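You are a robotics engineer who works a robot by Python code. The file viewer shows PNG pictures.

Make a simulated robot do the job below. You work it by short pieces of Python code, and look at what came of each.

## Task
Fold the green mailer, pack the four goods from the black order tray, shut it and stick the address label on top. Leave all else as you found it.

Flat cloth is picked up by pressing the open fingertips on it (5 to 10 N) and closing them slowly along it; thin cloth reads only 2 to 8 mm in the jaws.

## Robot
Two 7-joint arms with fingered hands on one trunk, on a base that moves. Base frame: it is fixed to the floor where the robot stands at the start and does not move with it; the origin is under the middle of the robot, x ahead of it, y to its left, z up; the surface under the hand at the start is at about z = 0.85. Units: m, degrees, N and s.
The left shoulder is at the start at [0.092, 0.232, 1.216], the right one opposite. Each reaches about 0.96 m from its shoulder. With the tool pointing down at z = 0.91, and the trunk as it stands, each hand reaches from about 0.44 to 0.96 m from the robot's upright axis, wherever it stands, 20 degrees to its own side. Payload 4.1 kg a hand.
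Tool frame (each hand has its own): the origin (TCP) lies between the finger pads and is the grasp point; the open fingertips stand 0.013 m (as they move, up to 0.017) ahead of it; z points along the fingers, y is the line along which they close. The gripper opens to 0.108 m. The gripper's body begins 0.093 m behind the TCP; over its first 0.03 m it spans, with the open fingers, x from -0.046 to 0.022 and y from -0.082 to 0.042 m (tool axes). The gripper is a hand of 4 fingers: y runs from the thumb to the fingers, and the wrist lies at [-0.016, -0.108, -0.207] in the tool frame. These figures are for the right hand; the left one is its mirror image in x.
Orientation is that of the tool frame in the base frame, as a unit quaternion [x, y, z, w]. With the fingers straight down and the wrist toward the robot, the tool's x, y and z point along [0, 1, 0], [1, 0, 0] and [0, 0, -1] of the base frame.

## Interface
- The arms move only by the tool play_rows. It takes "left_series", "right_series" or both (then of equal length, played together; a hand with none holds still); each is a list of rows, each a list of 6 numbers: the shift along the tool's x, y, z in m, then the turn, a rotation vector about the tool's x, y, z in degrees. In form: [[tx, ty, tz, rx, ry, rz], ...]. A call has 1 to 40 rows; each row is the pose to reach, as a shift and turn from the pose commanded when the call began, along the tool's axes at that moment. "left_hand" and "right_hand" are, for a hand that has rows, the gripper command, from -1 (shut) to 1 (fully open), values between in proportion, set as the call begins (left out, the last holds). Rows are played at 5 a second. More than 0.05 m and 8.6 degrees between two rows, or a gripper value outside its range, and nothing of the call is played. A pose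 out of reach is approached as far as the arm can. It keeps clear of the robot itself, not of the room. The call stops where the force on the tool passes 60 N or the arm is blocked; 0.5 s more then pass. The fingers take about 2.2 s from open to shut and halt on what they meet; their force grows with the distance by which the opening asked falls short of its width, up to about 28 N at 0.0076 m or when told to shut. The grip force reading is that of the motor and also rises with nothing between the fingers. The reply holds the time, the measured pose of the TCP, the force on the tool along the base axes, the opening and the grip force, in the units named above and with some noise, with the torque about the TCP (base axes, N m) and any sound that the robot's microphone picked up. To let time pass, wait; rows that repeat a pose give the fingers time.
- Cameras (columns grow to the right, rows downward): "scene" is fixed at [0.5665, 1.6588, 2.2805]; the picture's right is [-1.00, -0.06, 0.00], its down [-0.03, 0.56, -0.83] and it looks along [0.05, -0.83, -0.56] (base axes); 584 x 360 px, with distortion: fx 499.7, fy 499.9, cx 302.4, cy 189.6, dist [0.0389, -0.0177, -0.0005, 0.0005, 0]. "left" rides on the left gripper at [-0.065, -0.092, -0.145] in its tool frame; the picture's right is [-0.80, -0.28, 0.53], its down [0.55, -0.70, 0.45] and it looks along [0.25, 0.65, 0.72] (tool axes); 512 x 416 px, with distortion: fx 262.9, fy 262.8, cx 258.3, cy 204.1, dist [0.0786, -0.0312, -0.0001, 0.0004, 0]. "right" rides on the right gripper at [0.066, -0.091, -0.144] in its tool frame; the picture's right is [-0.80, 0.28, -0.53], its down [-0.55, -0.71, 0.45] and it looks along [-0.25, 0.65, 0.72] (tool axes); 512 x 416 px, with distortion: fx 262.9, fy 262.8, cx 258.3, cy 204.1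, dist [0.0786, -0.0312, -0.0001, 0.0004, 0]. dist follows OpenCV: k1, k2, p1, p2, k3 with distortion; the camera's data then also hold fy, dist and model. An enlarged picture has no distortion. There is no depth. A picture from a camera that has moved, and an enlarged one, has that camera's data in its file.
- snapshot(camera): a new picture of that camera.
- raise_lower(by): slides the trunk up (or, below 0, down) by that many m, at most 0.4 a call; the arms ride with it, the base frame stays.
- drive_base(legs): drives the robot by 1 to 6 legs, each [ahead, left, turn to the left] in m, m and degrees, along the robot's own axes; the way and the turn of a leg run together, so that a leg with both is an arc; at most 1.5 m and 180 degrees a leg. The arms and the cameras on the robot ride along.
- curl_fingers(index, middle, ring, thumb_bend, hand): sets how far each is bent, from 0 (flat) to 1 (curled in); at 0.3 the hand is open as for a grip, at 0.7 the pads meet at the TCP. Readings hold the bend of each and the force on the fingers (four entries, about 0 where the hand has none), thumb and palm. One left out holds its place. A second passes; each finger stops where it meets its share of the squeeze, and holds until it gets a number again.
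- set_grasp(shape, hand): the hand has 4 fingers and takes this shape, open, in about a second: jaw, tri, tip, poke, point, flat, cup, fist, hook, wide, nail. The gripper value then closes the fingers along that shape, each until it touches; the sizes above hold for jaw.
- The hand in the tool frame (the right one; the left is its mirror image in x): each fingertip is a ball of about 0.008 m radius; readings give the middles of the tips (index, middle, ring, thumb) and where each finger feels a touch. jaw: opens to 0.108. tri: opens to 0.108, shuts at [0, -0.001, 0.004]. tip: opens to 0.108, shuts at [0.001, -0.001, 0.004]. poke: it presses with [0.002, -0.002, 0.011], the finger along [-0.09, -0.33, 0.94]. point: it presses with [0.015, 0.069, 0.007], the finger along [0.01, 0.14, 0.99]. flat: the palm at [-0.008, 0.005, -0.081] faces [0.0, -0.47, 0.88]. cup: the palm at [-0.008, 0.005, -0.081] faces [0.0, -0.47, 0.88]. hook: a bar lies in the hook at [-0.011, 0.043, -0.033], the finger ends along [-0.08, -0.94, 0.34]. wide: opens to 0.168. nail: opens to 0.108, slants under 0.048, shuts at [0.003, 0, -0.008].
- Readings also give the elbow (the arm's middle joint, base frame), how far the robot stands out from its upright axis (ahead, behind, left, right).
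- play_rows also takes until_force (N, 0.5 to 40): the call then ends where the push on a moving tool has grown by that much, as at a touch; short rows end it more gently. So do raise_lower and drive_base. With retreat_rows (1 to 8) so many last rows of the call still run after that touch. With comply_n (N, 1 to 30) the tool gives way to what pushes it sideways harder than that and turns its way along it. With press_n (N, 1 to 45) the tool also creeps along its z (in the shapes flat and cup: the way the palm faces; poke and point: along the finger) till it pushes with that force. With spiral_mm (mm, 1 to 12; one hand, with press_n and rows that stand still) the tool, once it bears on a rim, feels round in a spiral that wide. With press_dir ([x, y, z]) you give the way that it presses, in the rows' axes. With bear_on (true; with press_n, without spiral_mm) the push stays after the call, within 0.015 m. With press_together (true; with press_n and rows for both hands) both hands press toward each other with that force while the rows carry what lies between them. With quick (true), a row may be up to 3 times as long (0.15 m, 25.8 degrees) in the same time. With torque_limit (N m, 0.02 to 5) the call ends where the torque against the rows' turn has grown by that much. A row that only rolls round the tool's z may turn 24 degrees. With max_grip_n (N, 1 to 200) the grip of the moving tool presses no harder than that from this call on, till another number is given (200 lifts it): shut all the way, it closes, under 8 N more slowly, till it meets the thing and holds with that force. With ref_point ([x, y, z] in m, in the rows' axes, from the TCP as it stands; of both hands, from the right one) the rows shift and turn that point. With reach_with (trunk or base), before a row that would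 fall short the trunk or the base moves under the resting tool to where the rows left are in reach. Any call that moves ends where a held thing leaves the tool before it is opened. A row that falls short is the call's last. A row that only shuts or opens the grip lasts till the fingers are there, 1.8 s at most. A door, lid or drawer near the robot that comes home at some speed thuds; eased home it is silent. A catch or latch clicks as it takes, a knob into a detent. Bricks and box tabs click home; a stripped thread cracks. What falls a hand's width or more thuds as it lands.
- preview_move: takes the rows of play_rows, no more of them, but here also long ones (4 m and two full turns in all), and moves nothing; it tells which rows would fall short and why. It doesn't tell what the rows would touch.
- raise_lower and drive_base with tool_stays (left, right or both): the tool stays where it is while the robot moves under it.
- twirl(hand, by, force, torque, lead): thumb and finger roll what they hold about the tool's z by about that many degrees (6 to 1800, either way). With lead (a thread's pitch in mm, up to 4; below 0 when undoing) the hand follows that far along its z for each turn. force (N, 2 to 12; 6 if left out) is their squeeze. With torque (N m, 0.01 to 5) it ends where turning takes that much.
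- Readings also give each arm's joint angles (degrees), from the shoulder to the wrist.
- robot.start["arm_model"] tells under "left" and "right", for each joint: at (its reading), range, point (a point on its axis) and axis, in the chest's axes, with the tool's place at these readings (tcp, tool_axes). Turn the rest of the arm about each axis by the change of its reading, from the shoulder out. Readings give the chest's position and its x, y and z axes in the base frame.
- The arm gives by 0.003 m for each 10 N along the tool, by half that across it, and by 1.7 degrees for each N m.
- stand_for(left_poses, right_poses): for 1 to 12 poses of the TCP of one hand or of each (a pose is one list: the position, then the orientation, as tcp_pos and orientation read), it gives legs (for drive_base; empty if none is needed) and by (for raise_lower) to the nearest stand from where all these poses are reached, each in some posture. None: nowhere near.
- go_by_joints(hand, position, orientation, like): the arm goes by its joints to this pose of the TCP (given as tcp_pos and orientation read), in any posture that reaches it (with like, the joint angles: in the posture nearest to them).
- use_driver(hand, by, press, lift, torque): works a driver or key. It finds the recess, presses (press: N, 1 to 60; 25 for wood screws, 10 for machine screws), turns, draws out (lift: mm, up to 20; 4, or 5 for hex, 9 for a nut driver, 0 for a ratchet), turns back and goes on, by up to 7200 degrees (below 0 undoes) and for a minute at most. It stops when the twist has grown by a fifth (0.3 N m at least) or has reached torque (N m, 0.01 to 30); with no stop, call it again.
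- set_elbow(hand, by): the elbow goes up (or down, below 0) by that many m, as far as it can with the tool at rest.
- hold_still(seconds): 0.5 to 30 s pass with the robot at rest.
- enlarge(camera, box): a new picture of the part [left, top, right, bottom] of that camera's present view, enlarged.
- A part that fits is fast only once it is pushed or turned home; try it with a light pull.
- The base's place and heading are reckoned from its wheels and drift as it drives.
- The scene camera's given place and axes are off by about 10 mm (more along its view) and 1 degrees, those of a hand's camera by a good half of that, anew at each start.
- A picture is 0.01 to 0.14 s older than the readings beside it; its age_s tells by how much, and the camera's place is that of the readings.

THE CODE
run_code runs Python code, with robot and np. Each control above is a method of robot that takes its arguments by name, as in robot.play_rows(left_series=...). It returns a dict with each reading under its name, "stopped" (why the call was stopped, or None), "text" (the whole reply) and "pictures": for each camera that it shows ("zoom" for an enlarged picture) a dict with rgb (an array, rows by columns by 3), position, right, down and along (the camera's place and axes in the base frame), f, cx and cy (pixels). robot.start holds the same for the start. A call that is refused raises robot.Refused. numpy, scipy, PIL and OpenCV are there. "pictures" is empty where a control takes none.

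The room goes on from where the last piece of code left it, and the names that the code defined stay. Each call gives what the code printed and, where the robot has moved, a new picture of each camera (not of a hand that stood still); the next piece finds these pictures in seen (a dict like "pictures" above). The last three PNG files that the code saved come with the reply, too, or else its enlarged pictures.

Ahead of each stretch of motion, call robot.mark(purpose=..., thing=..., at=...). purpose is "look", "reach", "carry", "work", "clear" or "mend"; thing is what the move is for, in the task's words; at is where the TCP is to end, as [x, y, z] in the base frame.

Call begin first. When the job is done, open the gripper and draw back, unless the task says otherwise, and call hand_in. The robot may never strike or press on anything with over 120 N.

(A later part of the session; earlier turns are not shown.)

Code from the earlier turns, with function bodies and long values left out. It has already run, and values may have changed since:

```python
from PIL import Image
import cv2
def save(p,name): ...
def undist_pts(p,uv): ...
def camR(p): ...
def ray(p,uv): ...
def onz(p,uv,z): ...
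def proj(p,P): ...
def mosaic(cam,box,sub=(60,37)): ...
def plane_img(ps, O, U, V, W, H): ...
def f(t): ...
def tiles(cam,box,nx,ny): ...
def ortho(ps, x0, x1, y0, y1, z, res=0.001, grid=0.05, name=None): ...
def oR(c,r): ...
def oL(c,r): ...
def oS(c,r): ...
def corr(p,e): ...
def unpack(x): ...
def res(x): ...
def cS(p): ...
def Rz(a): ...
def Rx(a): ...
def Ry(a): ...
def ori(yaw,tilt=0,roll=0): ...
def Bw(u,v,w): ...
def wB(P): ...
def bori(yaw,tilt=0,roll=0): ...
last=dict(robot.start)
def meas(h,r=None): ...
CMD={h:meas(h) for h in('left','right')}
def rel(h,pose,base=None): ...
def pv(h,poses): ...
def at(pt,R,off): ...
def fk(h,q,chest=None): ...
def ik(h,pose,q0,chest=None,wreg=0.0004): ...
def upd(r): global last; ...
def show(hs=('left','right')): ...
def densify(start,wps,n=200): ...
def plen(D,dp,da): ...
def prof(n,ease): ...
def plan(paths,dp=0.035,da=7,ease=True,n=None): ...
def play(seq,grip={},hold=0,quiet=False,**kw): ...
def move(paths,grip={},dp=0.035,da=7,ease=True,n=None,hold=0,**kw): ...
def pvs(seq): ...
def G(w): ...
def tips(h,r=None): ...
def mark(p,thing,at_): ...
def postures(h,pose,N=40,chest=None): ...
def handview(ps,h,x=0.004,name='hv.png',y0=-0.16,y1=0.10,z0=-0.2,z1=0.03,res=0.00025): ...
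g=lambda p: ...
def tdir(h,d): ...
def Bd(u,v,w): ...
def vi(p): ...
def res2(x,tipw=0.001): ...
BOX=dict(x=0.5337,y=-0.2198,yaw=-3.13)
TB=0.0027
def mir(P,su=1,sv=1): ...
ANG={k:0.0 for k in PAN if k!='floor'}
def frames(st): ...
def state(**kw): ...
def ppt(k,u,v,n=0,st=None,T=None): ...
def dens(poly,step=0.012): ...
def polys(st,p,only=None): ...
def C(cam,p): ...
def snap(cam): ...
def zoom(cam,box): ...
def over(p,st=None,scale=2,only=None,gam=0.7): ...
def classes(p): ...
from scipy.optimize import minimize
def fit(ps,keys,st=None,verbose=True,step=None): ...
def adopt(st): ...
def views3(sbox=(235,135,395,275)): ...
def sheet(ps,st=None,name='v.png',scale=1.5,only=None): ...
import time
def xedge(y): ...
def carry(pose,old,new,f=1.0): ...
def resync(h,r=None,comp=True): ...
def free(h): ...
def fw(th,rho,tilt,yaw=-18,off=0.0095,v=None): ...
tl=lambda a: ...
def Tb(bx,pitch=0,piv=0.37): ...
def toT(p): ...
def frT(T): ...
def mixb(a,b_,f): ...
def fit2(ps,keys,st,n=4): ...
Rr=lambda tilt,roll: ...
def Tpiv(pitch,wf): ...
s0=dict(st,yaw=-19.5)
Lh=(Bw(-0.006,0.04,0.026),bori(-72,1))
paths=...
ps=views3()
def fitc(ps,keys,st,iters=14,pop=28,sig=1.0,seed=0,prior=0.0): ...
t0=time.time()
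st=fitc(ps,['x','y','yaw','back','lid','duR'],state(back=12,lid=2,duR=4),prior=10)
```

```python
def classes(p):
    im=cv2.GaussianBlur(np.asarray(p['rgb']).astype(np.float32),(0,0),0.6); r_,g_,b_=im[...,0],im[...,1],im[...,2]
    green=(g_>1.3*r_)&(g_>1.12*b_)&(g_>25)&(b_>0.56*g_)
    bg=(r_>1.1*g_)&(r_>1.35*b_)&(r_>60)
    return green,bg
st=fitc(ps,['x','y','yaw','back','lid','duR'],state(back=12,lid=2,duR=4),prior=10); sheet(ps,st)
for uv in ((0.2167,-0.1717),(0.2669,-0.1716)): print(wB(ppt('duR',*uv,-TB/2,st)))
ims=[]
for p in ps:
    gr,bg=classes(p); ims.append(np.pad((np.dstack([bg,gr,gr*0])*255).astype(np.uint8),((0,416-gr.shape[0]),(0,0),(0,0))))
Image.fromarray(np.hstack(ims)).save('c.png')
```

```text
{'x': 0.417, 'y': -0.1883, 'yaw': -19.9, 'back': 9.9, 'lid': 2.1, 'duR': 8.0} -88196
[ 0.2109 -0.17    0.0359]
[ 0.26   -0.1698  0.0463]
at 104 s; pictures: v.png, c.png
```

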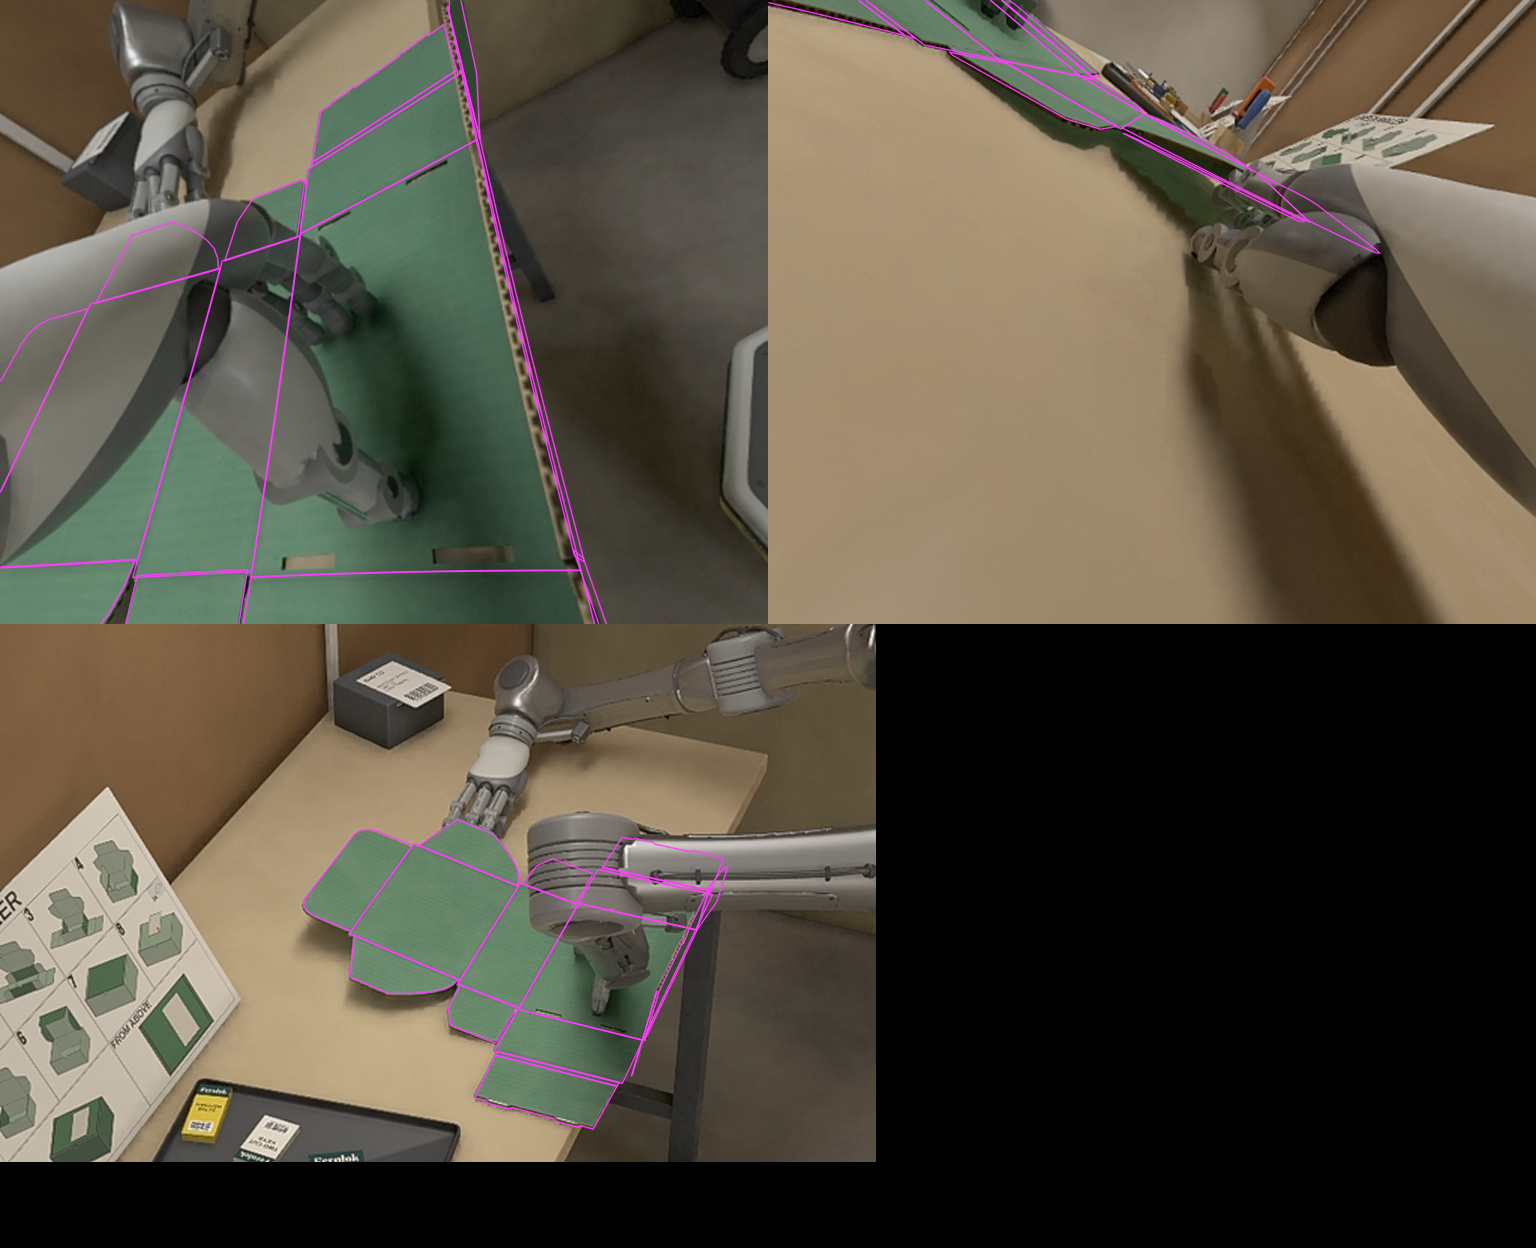

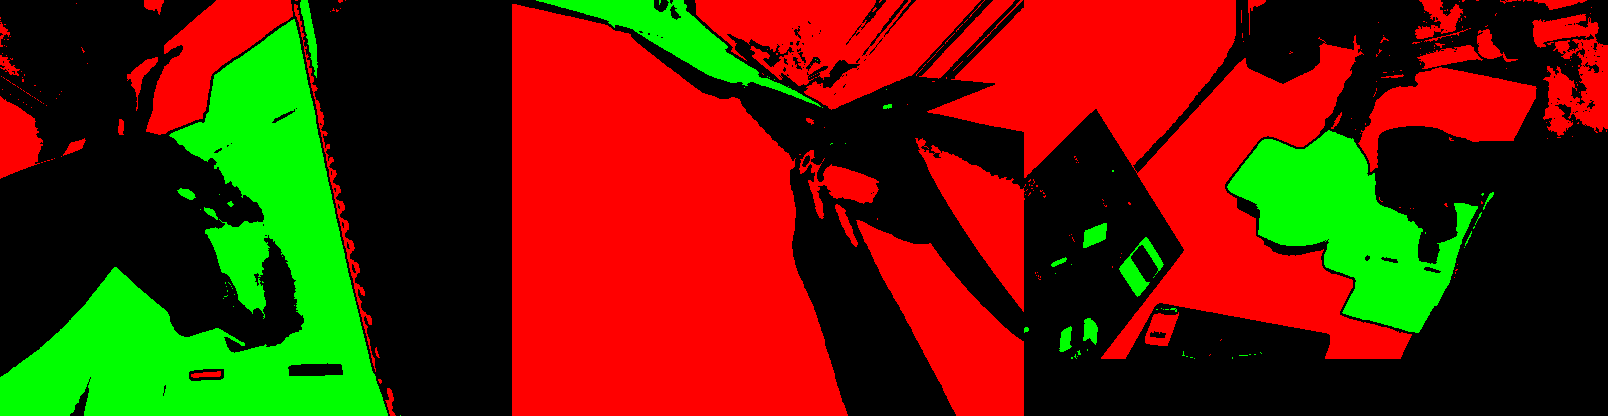

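```python
adopt(st); free('right')
IXF=np.array([0.0135,0.104,-0.0268])
def lidR(al,Rr_=0.155,v=-0.145,tilt=24,yaw=90):
    a=np.radians(al); return at(Bw(0.0755+Rr_*np.cos(a),v,TB/2+Rr_*np.sin(a)),bori(yaw,tilt),IXF)
path=[lidR(14,0.151,-0.153),lidR(20,0.153,-0.148),lidR(28,0.155,-0.145)]+[lidR(a) for a in range(34,89,6)]
print(pvs(plan({'right':path+[lidR(a) for a in range(94,146,6)]},dp=0.02)))
mark('work','green mailer back wall',path[-1][0])
r=move({'right':path},dp=0.017,hold=2); show(); print(r.get('right_touch'),r.get('right_mean force'))
ps=views3((235,110,405,275)); st=fitc(ps,['x','y','yaw','back','lid','duR'],state(back=85,lid=6,duR=8),prior=10); sheet(ps,st)
print(wB(tips('right')))
```

```text
['every row is in reach']
t 107.5 stopped: None
right B [ 0.0943 -0.2286  0.09  ] err [0.0668 0.528  0.5281] F [-0.3, -2.0, -0.4] M [0.11, 0.08, -0.09] w 0.1035 ff [2.0, 0.1, 0.1, 0.0, 0.0, 0.0]
["right joints allow a turn about the tool's z of: [190.0, -310.0]"]
left B [-0.0044  0.0373  0.0144] err [ 0.05  0.6  12.1 ] F [-0.9, 0.9, 23.4] M [0.27, -0.07, 0.02] w 0.0825 ff [3.0, 6.9, 0.0, 0.0, 13.3, 0.0]
right B [ 0.0943 -0.2286  0.09  ] err [0.0668 0.528  0.5281] F [-0.3, -2.0, -0.4] M [0.11, 0.08, -0.09] w 0.1035 ff [2.0, 0.1, 0.1, 0.0, 0.0, 0.0]
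[[0.0178, 0.1131, -0.0266], None, None, None] [0.83, -1.79, -0.29]
{'x': 0.4198, 'y': -0.1868, 'yaw': -20.7, 'back': 81.1, 'lid': 5.2, 'duR': 22.8} -139117
[[ 0.082  -0.1444  0.1584]
 [ 0.1053 -0.1328  0.1499]
 [ 0.1292 -0.1427  0.1566]
 [ 0.0796 -0.1918  0.1393]]
at 108 s; pictures: scene, right, v.png
```

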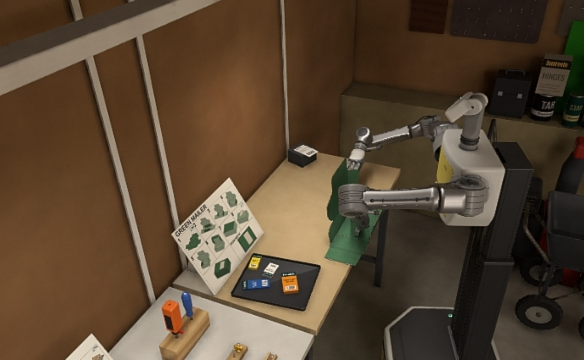

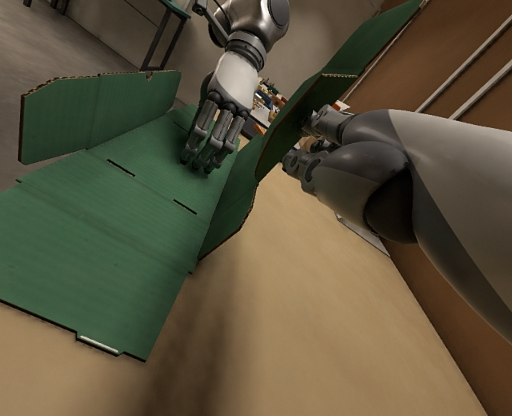

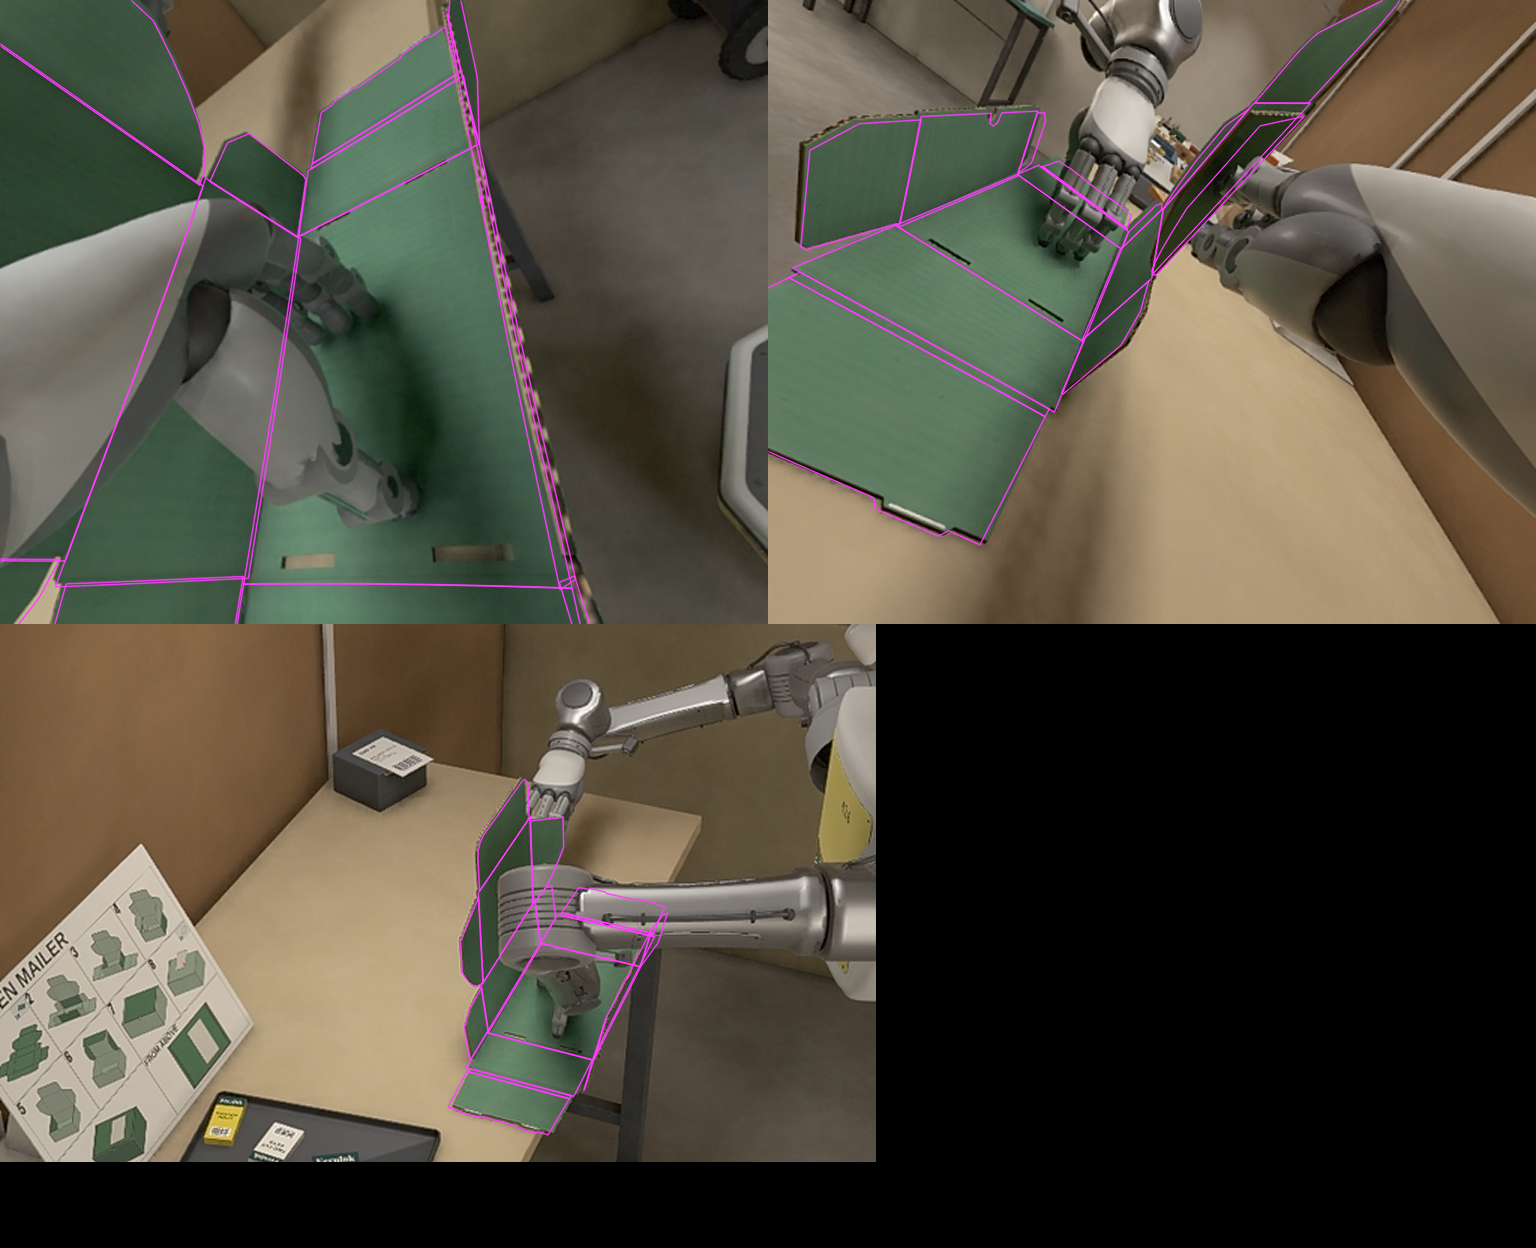

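```python
path=[lidR(a,0.155,-0.145+0.02*(88-a)/48,24,90+8*(88-a)/48) for a in range(80,39,-8)]
mark('work','green mailer back wall',path[-1][0])
r=move({'right':path},dp=0.028); print(r.get('right_touch'))
resync('left')
Lh=(Bw(0.004,0.235,0.026),bori(-20,1))
pL=CMD['left'][0]
paths={'left':[(pL+[0,0,0.03],CMD['left'][1]),(Bw(0.0,0.09,0.04),bori(-68,1)),(Bw(0.004,0.20,0.04),bori(-35,1)),Lh]}
print(pvs(plan(paths)))
ps=views3((235,110,405,275)); st=fitc(ps,['x','y','yaw','back','lid','duR'],state(back=42,lid=0,duR=12),prior=10); sheet(ps,st)
print(wB(tips('right')))
```

```text
t 109.4 stopped: None
right B [ 0.2197 -0.2026  0.034 ] err [ 1.6992  3.4097 -0.1985] F [0.3, 0.3, -0.4] M [-0.01, 0.01, -0.03] w 0.1035 ff [0.3, 0.1, 0.1, 0.1, 0.0, 0.0]
["right joints allow a turn about the tool's z of: [80.0, -260.0]"]
[[0.0174, 0.1084, -0.0335], None, None, None]
['every row is in reach']
{'x': 0.4201, 'y': -0.1877, 'yaw': -20.7, 'back': 42.5, 'lid': 0.0, 'duR': 15.4} -108164
[[ 0.1951 -0.1216  0.1006]
 [ 0.2172 -0.1065  0.0943]
 [ 0.2423 -0.1131  0.1011]
 [ 0.2    -0.1685  0.0834]]
at 109 s; pictures: scene, right, v.png
```

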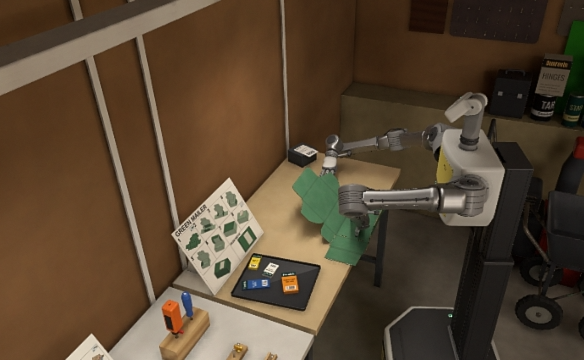

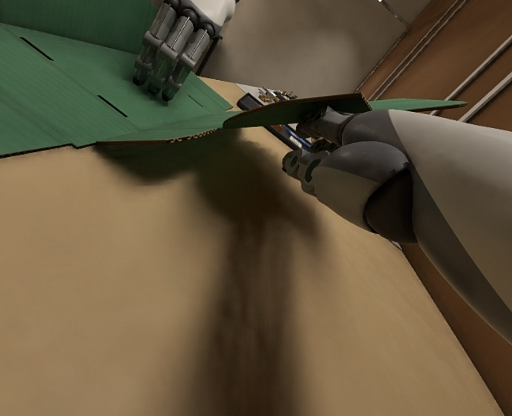

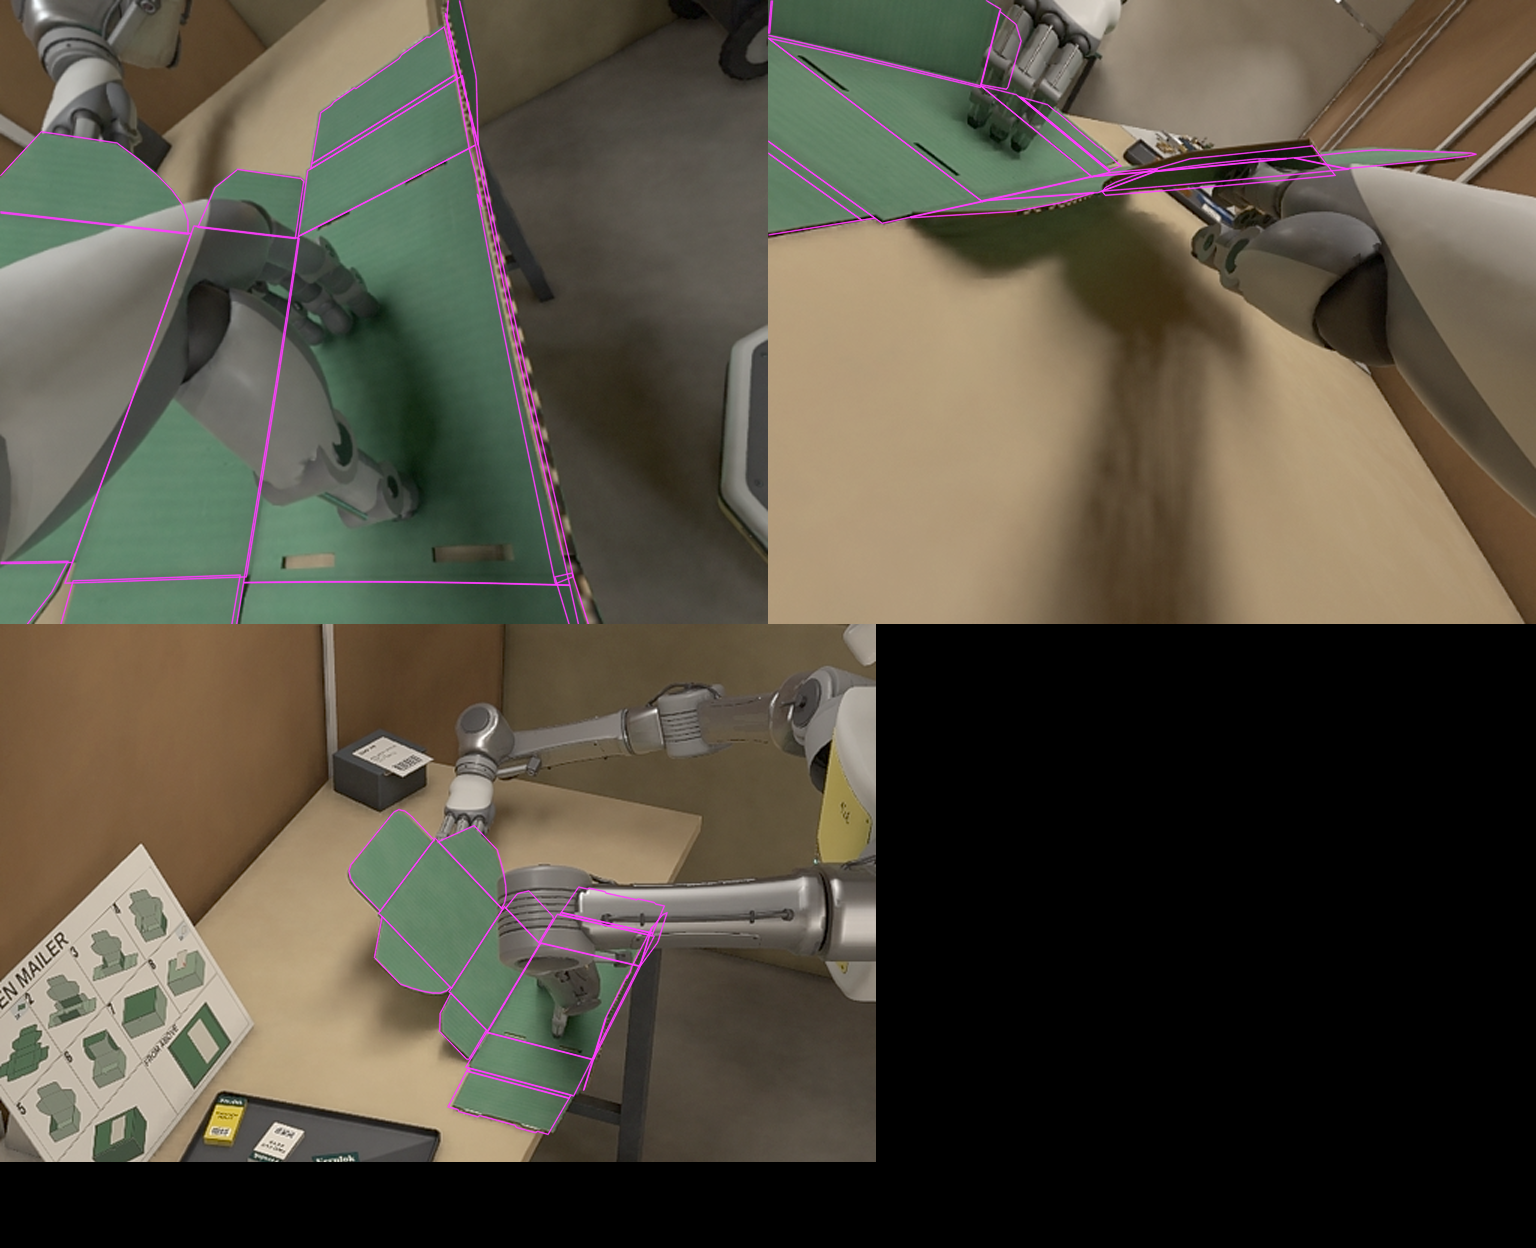

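```python
st.update(x=0.4195,y=-0.188,yaw=-20.5); adopt(st)
Lh=(Bw(0.004,0.235,0.026),bori(-20,1))
paths={'left':[(pL+[0,0,0.03],CMD['left'][1]),(Bw(0.0,0.09,0.04),bori(-68,1)),(Bw(0.004,0.20,0.04),bori(-35,1)),Lh]}
mark('reach','green mailer left side wall',Bw(0.004,0.235,0.015))
move(paths,dp=0.03,da=8); free('left')
mark('work','green mailer left side wall',Bw(0.004,0.235,0.015))
r=play({'left':[CMD['left']]*6},press_n=26,bear_on=True,press_dir=tdir('left',[0,0,-1])); show()
ps=views3((235,110,405,275)); st=fitc(ps,['x','y','yaw','back'],state(),prior=10); sheet(ps,st)
print(wB(tips('left')))
```

```text
t 112.0 stopped: None
left B [0.0027 0.2369 0.0302] err [-0.5454  2.2829  4.2   ] F [0.3, 0.0, -0.4] M [-0.01, 0.04, 0.02] w 0.0847 ff [0.0, 0.0, 0.1, 0.1, 0.1, 0.0]
["left joints allow a turn about the tool's z of: [270.0, -100.0]"]
left book reset
t 113.7 stopped: None
left B [0.0052 0.2342 0.0152] err [ 0.375  0.025 12.65 ] F [1.5, 0.1, 25.3] M [0.38, 0.18, 0.08] w 0.0872 ff [0.0, 11.3, 0.1, 0.1, 14.6, 0.1]
["left joints allow a turn about the tool's z of: [270.0, -100.0]"]
left B [0.0052 0.2342 0.0152] err [ 0.375  0.025 12.65 ] F [1.5, 0.1, 25.3] M [0.38, 0.18, 0.08] w 0.0872 ff [0.0, 11.3, 0.1, 0.1, 14.6, 0.1]
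right B [ 0.2193 -0.2037  0.035 ] err [0.6992 1.4097 0.8015] F [0.2, -0.1, 0.2] M [-0.01, -0.01, 0.03] w 0.0 ff [0.5, 0.1, 0.1, 0.1, 0.0, 0.0]
{'x': 0.4131, 'y': -0.1824, 'yaw': -21.1, 'back': 40.0} -131891
[[ 0.0498  0.2087  0.0105]
 [ 0.0547  0.2263  0.0127]
 [ 0.0614  0.242   0.0142]
 [-0.0412  0.2576  0.0112]]
at 114 s; pictures: scene, right, left, v.png
```

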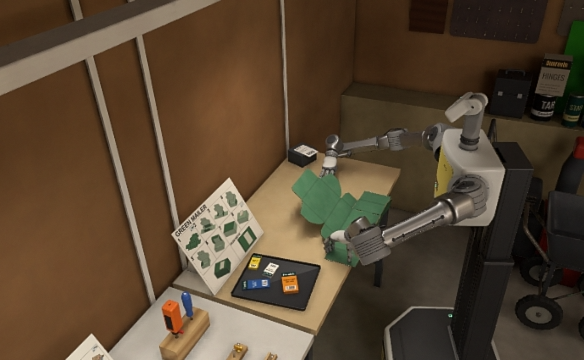

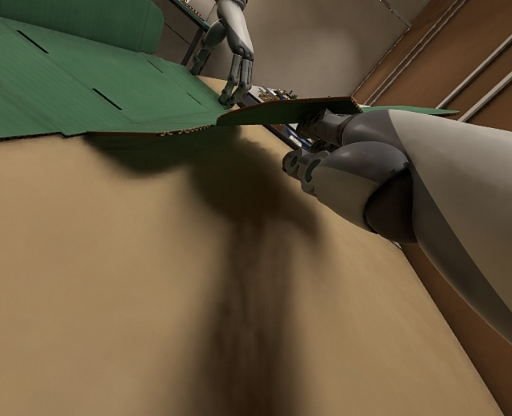

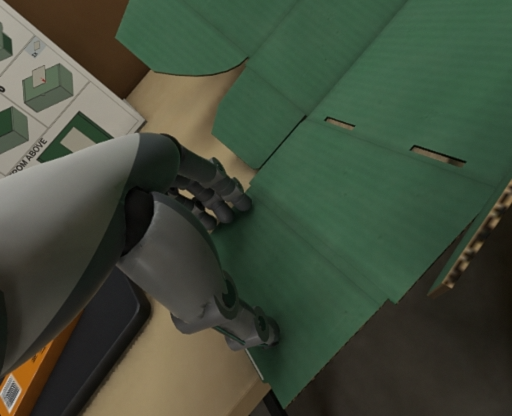

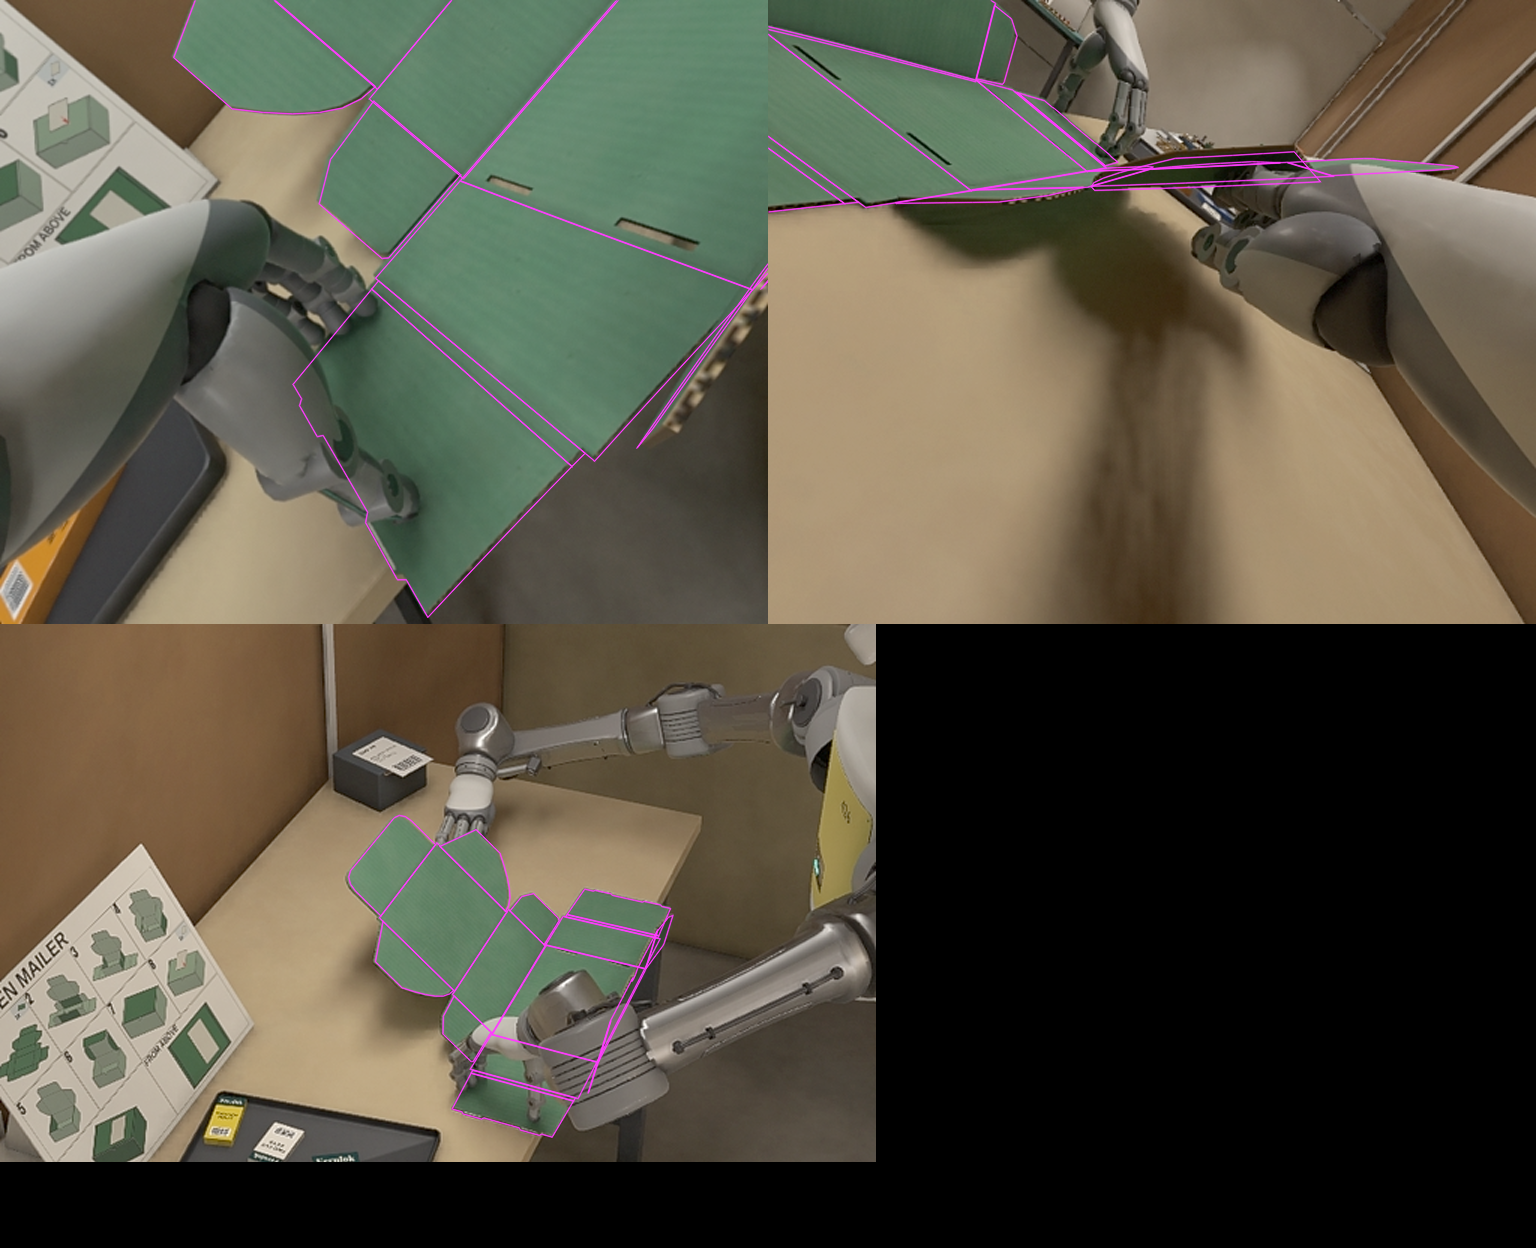

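```python
adopt(st); free('right'); print(wB(tips('right')))
def ramp(a,a0,a1,v0,v1): return v0+(v1-v0)*np.clip((a-a0)/(a1-a0),0,1)
path=[lidR(a,0.156,ramp(a,38,58,-0.124,-0.088),ramp(a,80,125,24,5),ramp(a,38,55,98,106)) for a in range(42,124,6)]
print(pvs(plan({'right':path},dp=0.02)))
mark('work','green mailer back wall',path[-1][0])
r=move({'right':path},dp=0.018,hold=2); show(); print(r.get('right_touch'),r.get('right_mean force'))
ps=views3((255,130,425,275)); st=fitc(ps,['x','y','yaw','back','lid','duR'],state(back=118,lid=6,duR=14),prior=10); sheet(ps,st)
print(wB(tips('right')))
```

```text
[[ 0.2029 -0.1241  0.1019]
 [ 0.2248 -0.1081  0.095 ]
 [ 0.25   -0.1141  0.1018]
 [ 0.2089 -0.1704  0.0843]]
['every row is in reach']
t 118.4 stopped: None
right B [ 0.0385 -0.1798  0.0967] err [ 0.6021  0.2817 -0.2815] F [0.9, -0.1, -0.4] M [0.03, 0.03, -0.09] w 0.0 ff [0.7, 0.0, 0.0, 0.1, 0.0, 0.0]
["right joints allow a turn about the tool's z of: [50.0, -290.0]"]
left B [0.0097 0.2327 0.0145] err [-0.125  1.725 11.95 ] F [-1.8, 4.7, 26.0] M [0.32, 0.09, -0.28] w 0.0838 ff [0.0, 11.3, 0.0, 0.0, 13.8, 0.1]
right B [ 0.0385 -0.1798  0.0967] err [ 0.6021  0.2817 -0.2815] F [0.9, -0.1, -0.4] M [0.03, 0.03, -0.09] w 0.0 ff [0.7, 0.0, 0.0, 0.1, 0.0, 0.0]
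[[0.0194, 0.111, -0.0314], None, None, None] [0.79, -0.19, 0.81]
{'x': 0.4096, 'y': -0.1825, 'yaw': -21.8, 'back': 116.0, 'lid': 7.3, 'duR': 17.3} -110113
[[-0.0031 -0.0848  0.1458]
 [ 0.019  -0.0721  0.1265]
 [ 0.0441 -0.0728  0.1359]
 [ 0.0106 -0.1364  0.1332]]
at 118 s; pictures: scene, right, left, v.png
```

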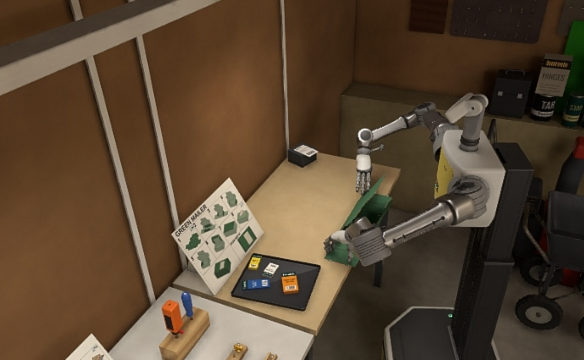

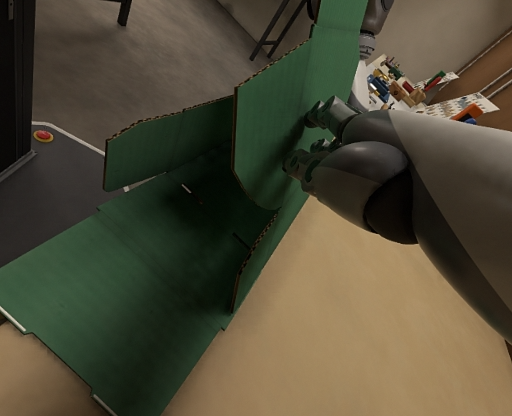

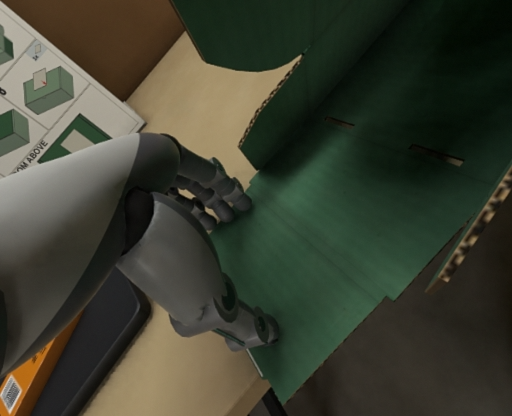

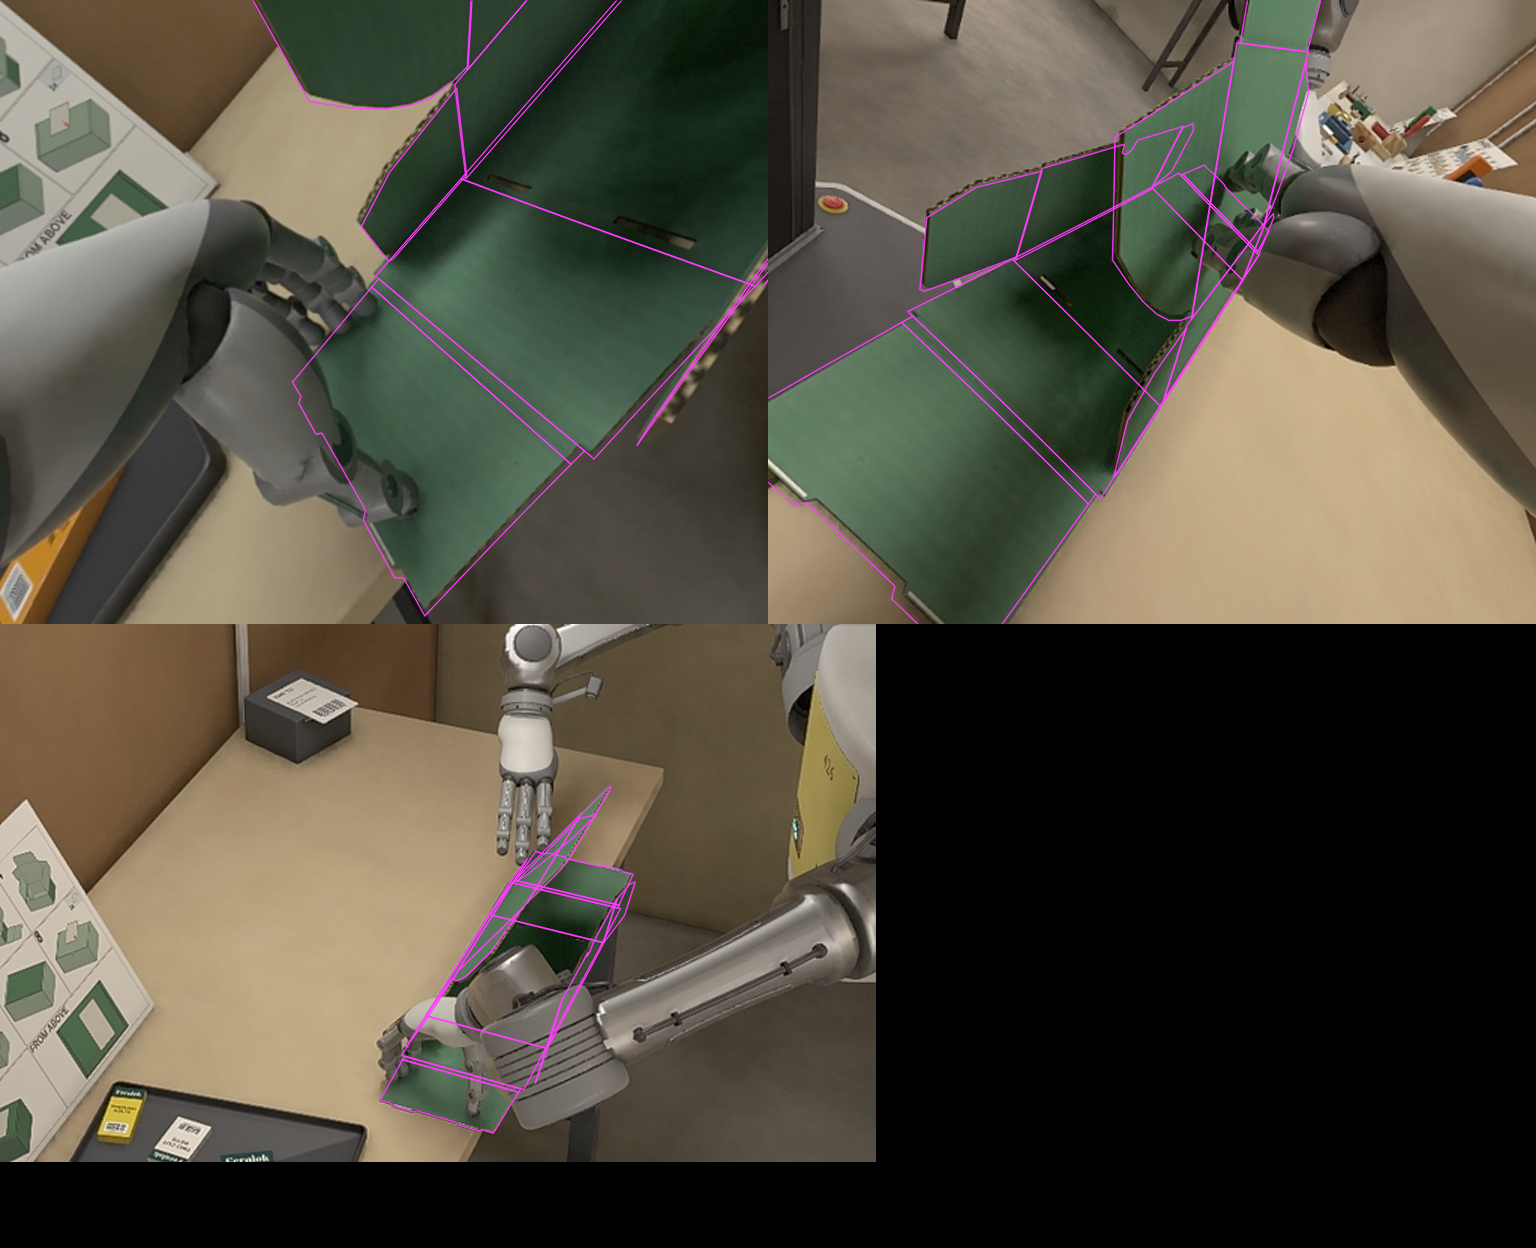

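```python
adopt(st); FT=np.array(last['right_fingertips']); print(FT)
MID=FT[1]
def backR(th,s,v,tilt,yaw,off=0.0098):
    t=np.radians(th); return at(Bw(0.0755+s*np.cos(t)+off*np.sin(t),v,TB/2+s*np.sin(t)-off*np.cos(t)),bori(yaw,tilt),MID)
def clear(pose,th):
    t=np.radians(th); Pb=wB(FT@pose[1].T+pose[0]); return np.c_[(Pb[:,0]-0.0755)*np.sin(t)-(Pb[:,2]-TB/2)*np.cos(t),(Pb[:,0]-0.0755)*np.cos(t)+Pb[:,2]*np.sin(t),Pb[:,1]].round(3).tolist()
spec=[(120,0.12,-0.068,0,105,0.015),(122,0.10,-0.064,-7,104,0.013),(124,0.08,-0.06,-13,102,0.011),(127,0.066,-0.058,-17,100,0.0098),(133,0.064,-0.058,-18,100,0.0098),(138,0.064,-0.058,-18,100,0.0098),(143,0.064,-0.058,-18,100,0.0098),(148,0.064,-0.058,-18,100,0.0098)]
path=[backR(*s) for s in spec]
for s,p in zip(spec,path): print(s[0],clear(p,s[0]))
print(pvs(plan({'right':path},dp=0.015)))
```

```text
[[ 0.0138  0.1081 -0.036 ]
 [-0.011   0.1118 -0.0161]
 [-0.0349  0.1054 -0.0264]
 [ 0.0148  0.0536 -0.0301]]
120 [[0.005, 0.15, -0.078], [0.015, 0.121, -0.068], [0.042, 0.118, -0.068], [0.013, 0.138, -0.131]]
122 [[0.004, 0.131, -0.071], [0.013, 0.101, -0.064], [0.04, 0.098, -0.063], [0.014, 0.125, -0.125]]
124 [[0.002, 0.112, -0.064], [0.011, 0.081, -0.06], [0.037, 0.077, -0.059], [0.014, 0.111, -0.118]]
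127 [[0.002, 0.098, -0.06], [0.01, 0.067, -0.058], [0.036, 0.062, -0.057], [0.015, 0.101, -0.113]]
133 [[0.005, 0.097, -0.06], [0.01, 0.065, -0.058], [0.035, 0.057, -0.057], [0.019, 0.099, -0.113]]
138 [[0.008, 0.097, -0.06], [0.01, 0.065, -0.058], [0.035, 0.055, -0.057], [0.022, 0.098, -0.113]]
143 [[0.011, 0.097, -0.06], [0.01, 0.065, -0.058], [0.034, 0.053, -0.057], [0.025, 0.097, -0.113]]
148 [[0.014, 0.096, -0.06], [0.01, 0.065, -0.058], [0.033, 0.051, -0.057], [0.028, 0.095, -0.113]]
['every row is in reach']
at 118 s; pictures: scene
```

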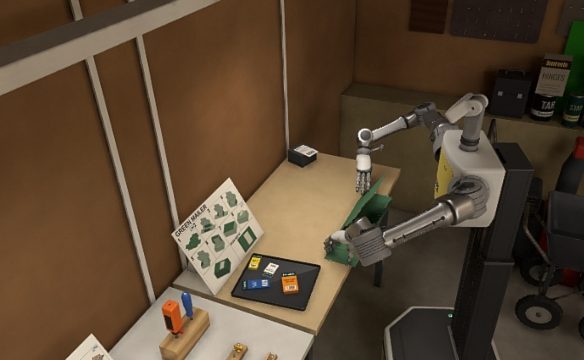

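```python
mark('work','green mailer back wall',path[5][0])
r=move({'right':path[:6]},dp=0.011,da=4,hold=2); show(); print(r.get('right_touch'),r.get('right_mean force'))
ps=views3((255,130,425,275)); st=fitc(ps,['x','y','yaw','back','lid','beL','beR'],state(back=137,lid=3,beL=-8,beR=-8),prior=10); sheet(ps,st)
```

```text
t 121.1 stopped: None
right B [ 0.0455 -0.1694  0.0707] err [ 2.3549 -0.8366  0.0067] F [3.0, -2.6, 2.8] M [0.31, 0.0, -0.27] w 0.1037 ff [4.5, 0.0, 0.0, 0.1, 0.0, 0.1]
["right joints allow a turn about the tool's z of: [30.0, -320.0]"]
left B [0.01   0.2343 0.0144] err [-0.025  1.825 11.85 ] F [-1.0, 2.6, 25.3] M [0.43, 0.22, -0.1] w 0.0854 ff [0.0, 9.7, 0.0, 0.0, 15.6, 0.1]
right B [ 0.0455 -0.1694  0.0707] err [ 2.3549 -0.8366  0.0067] F [3.0, -2.6, 2.8] M [0.31, 0.0, -0.27] w 0.1037 ff [4.5, 0.0, 0.0, 0.1, 0.0, 0.1]
[[0.0169, 0.111, -0.0252], None, None, None] [2.44, -2.72, 4.19]
{'x': 0.4099, 'y': -0.1807, 'yaw': -22.1, 'back': 137.6, 'lid': 4.7, 'beL': -2.7, 'beR': -3.3} -110276
at 121 s; pictures: scene, right, v.png
```

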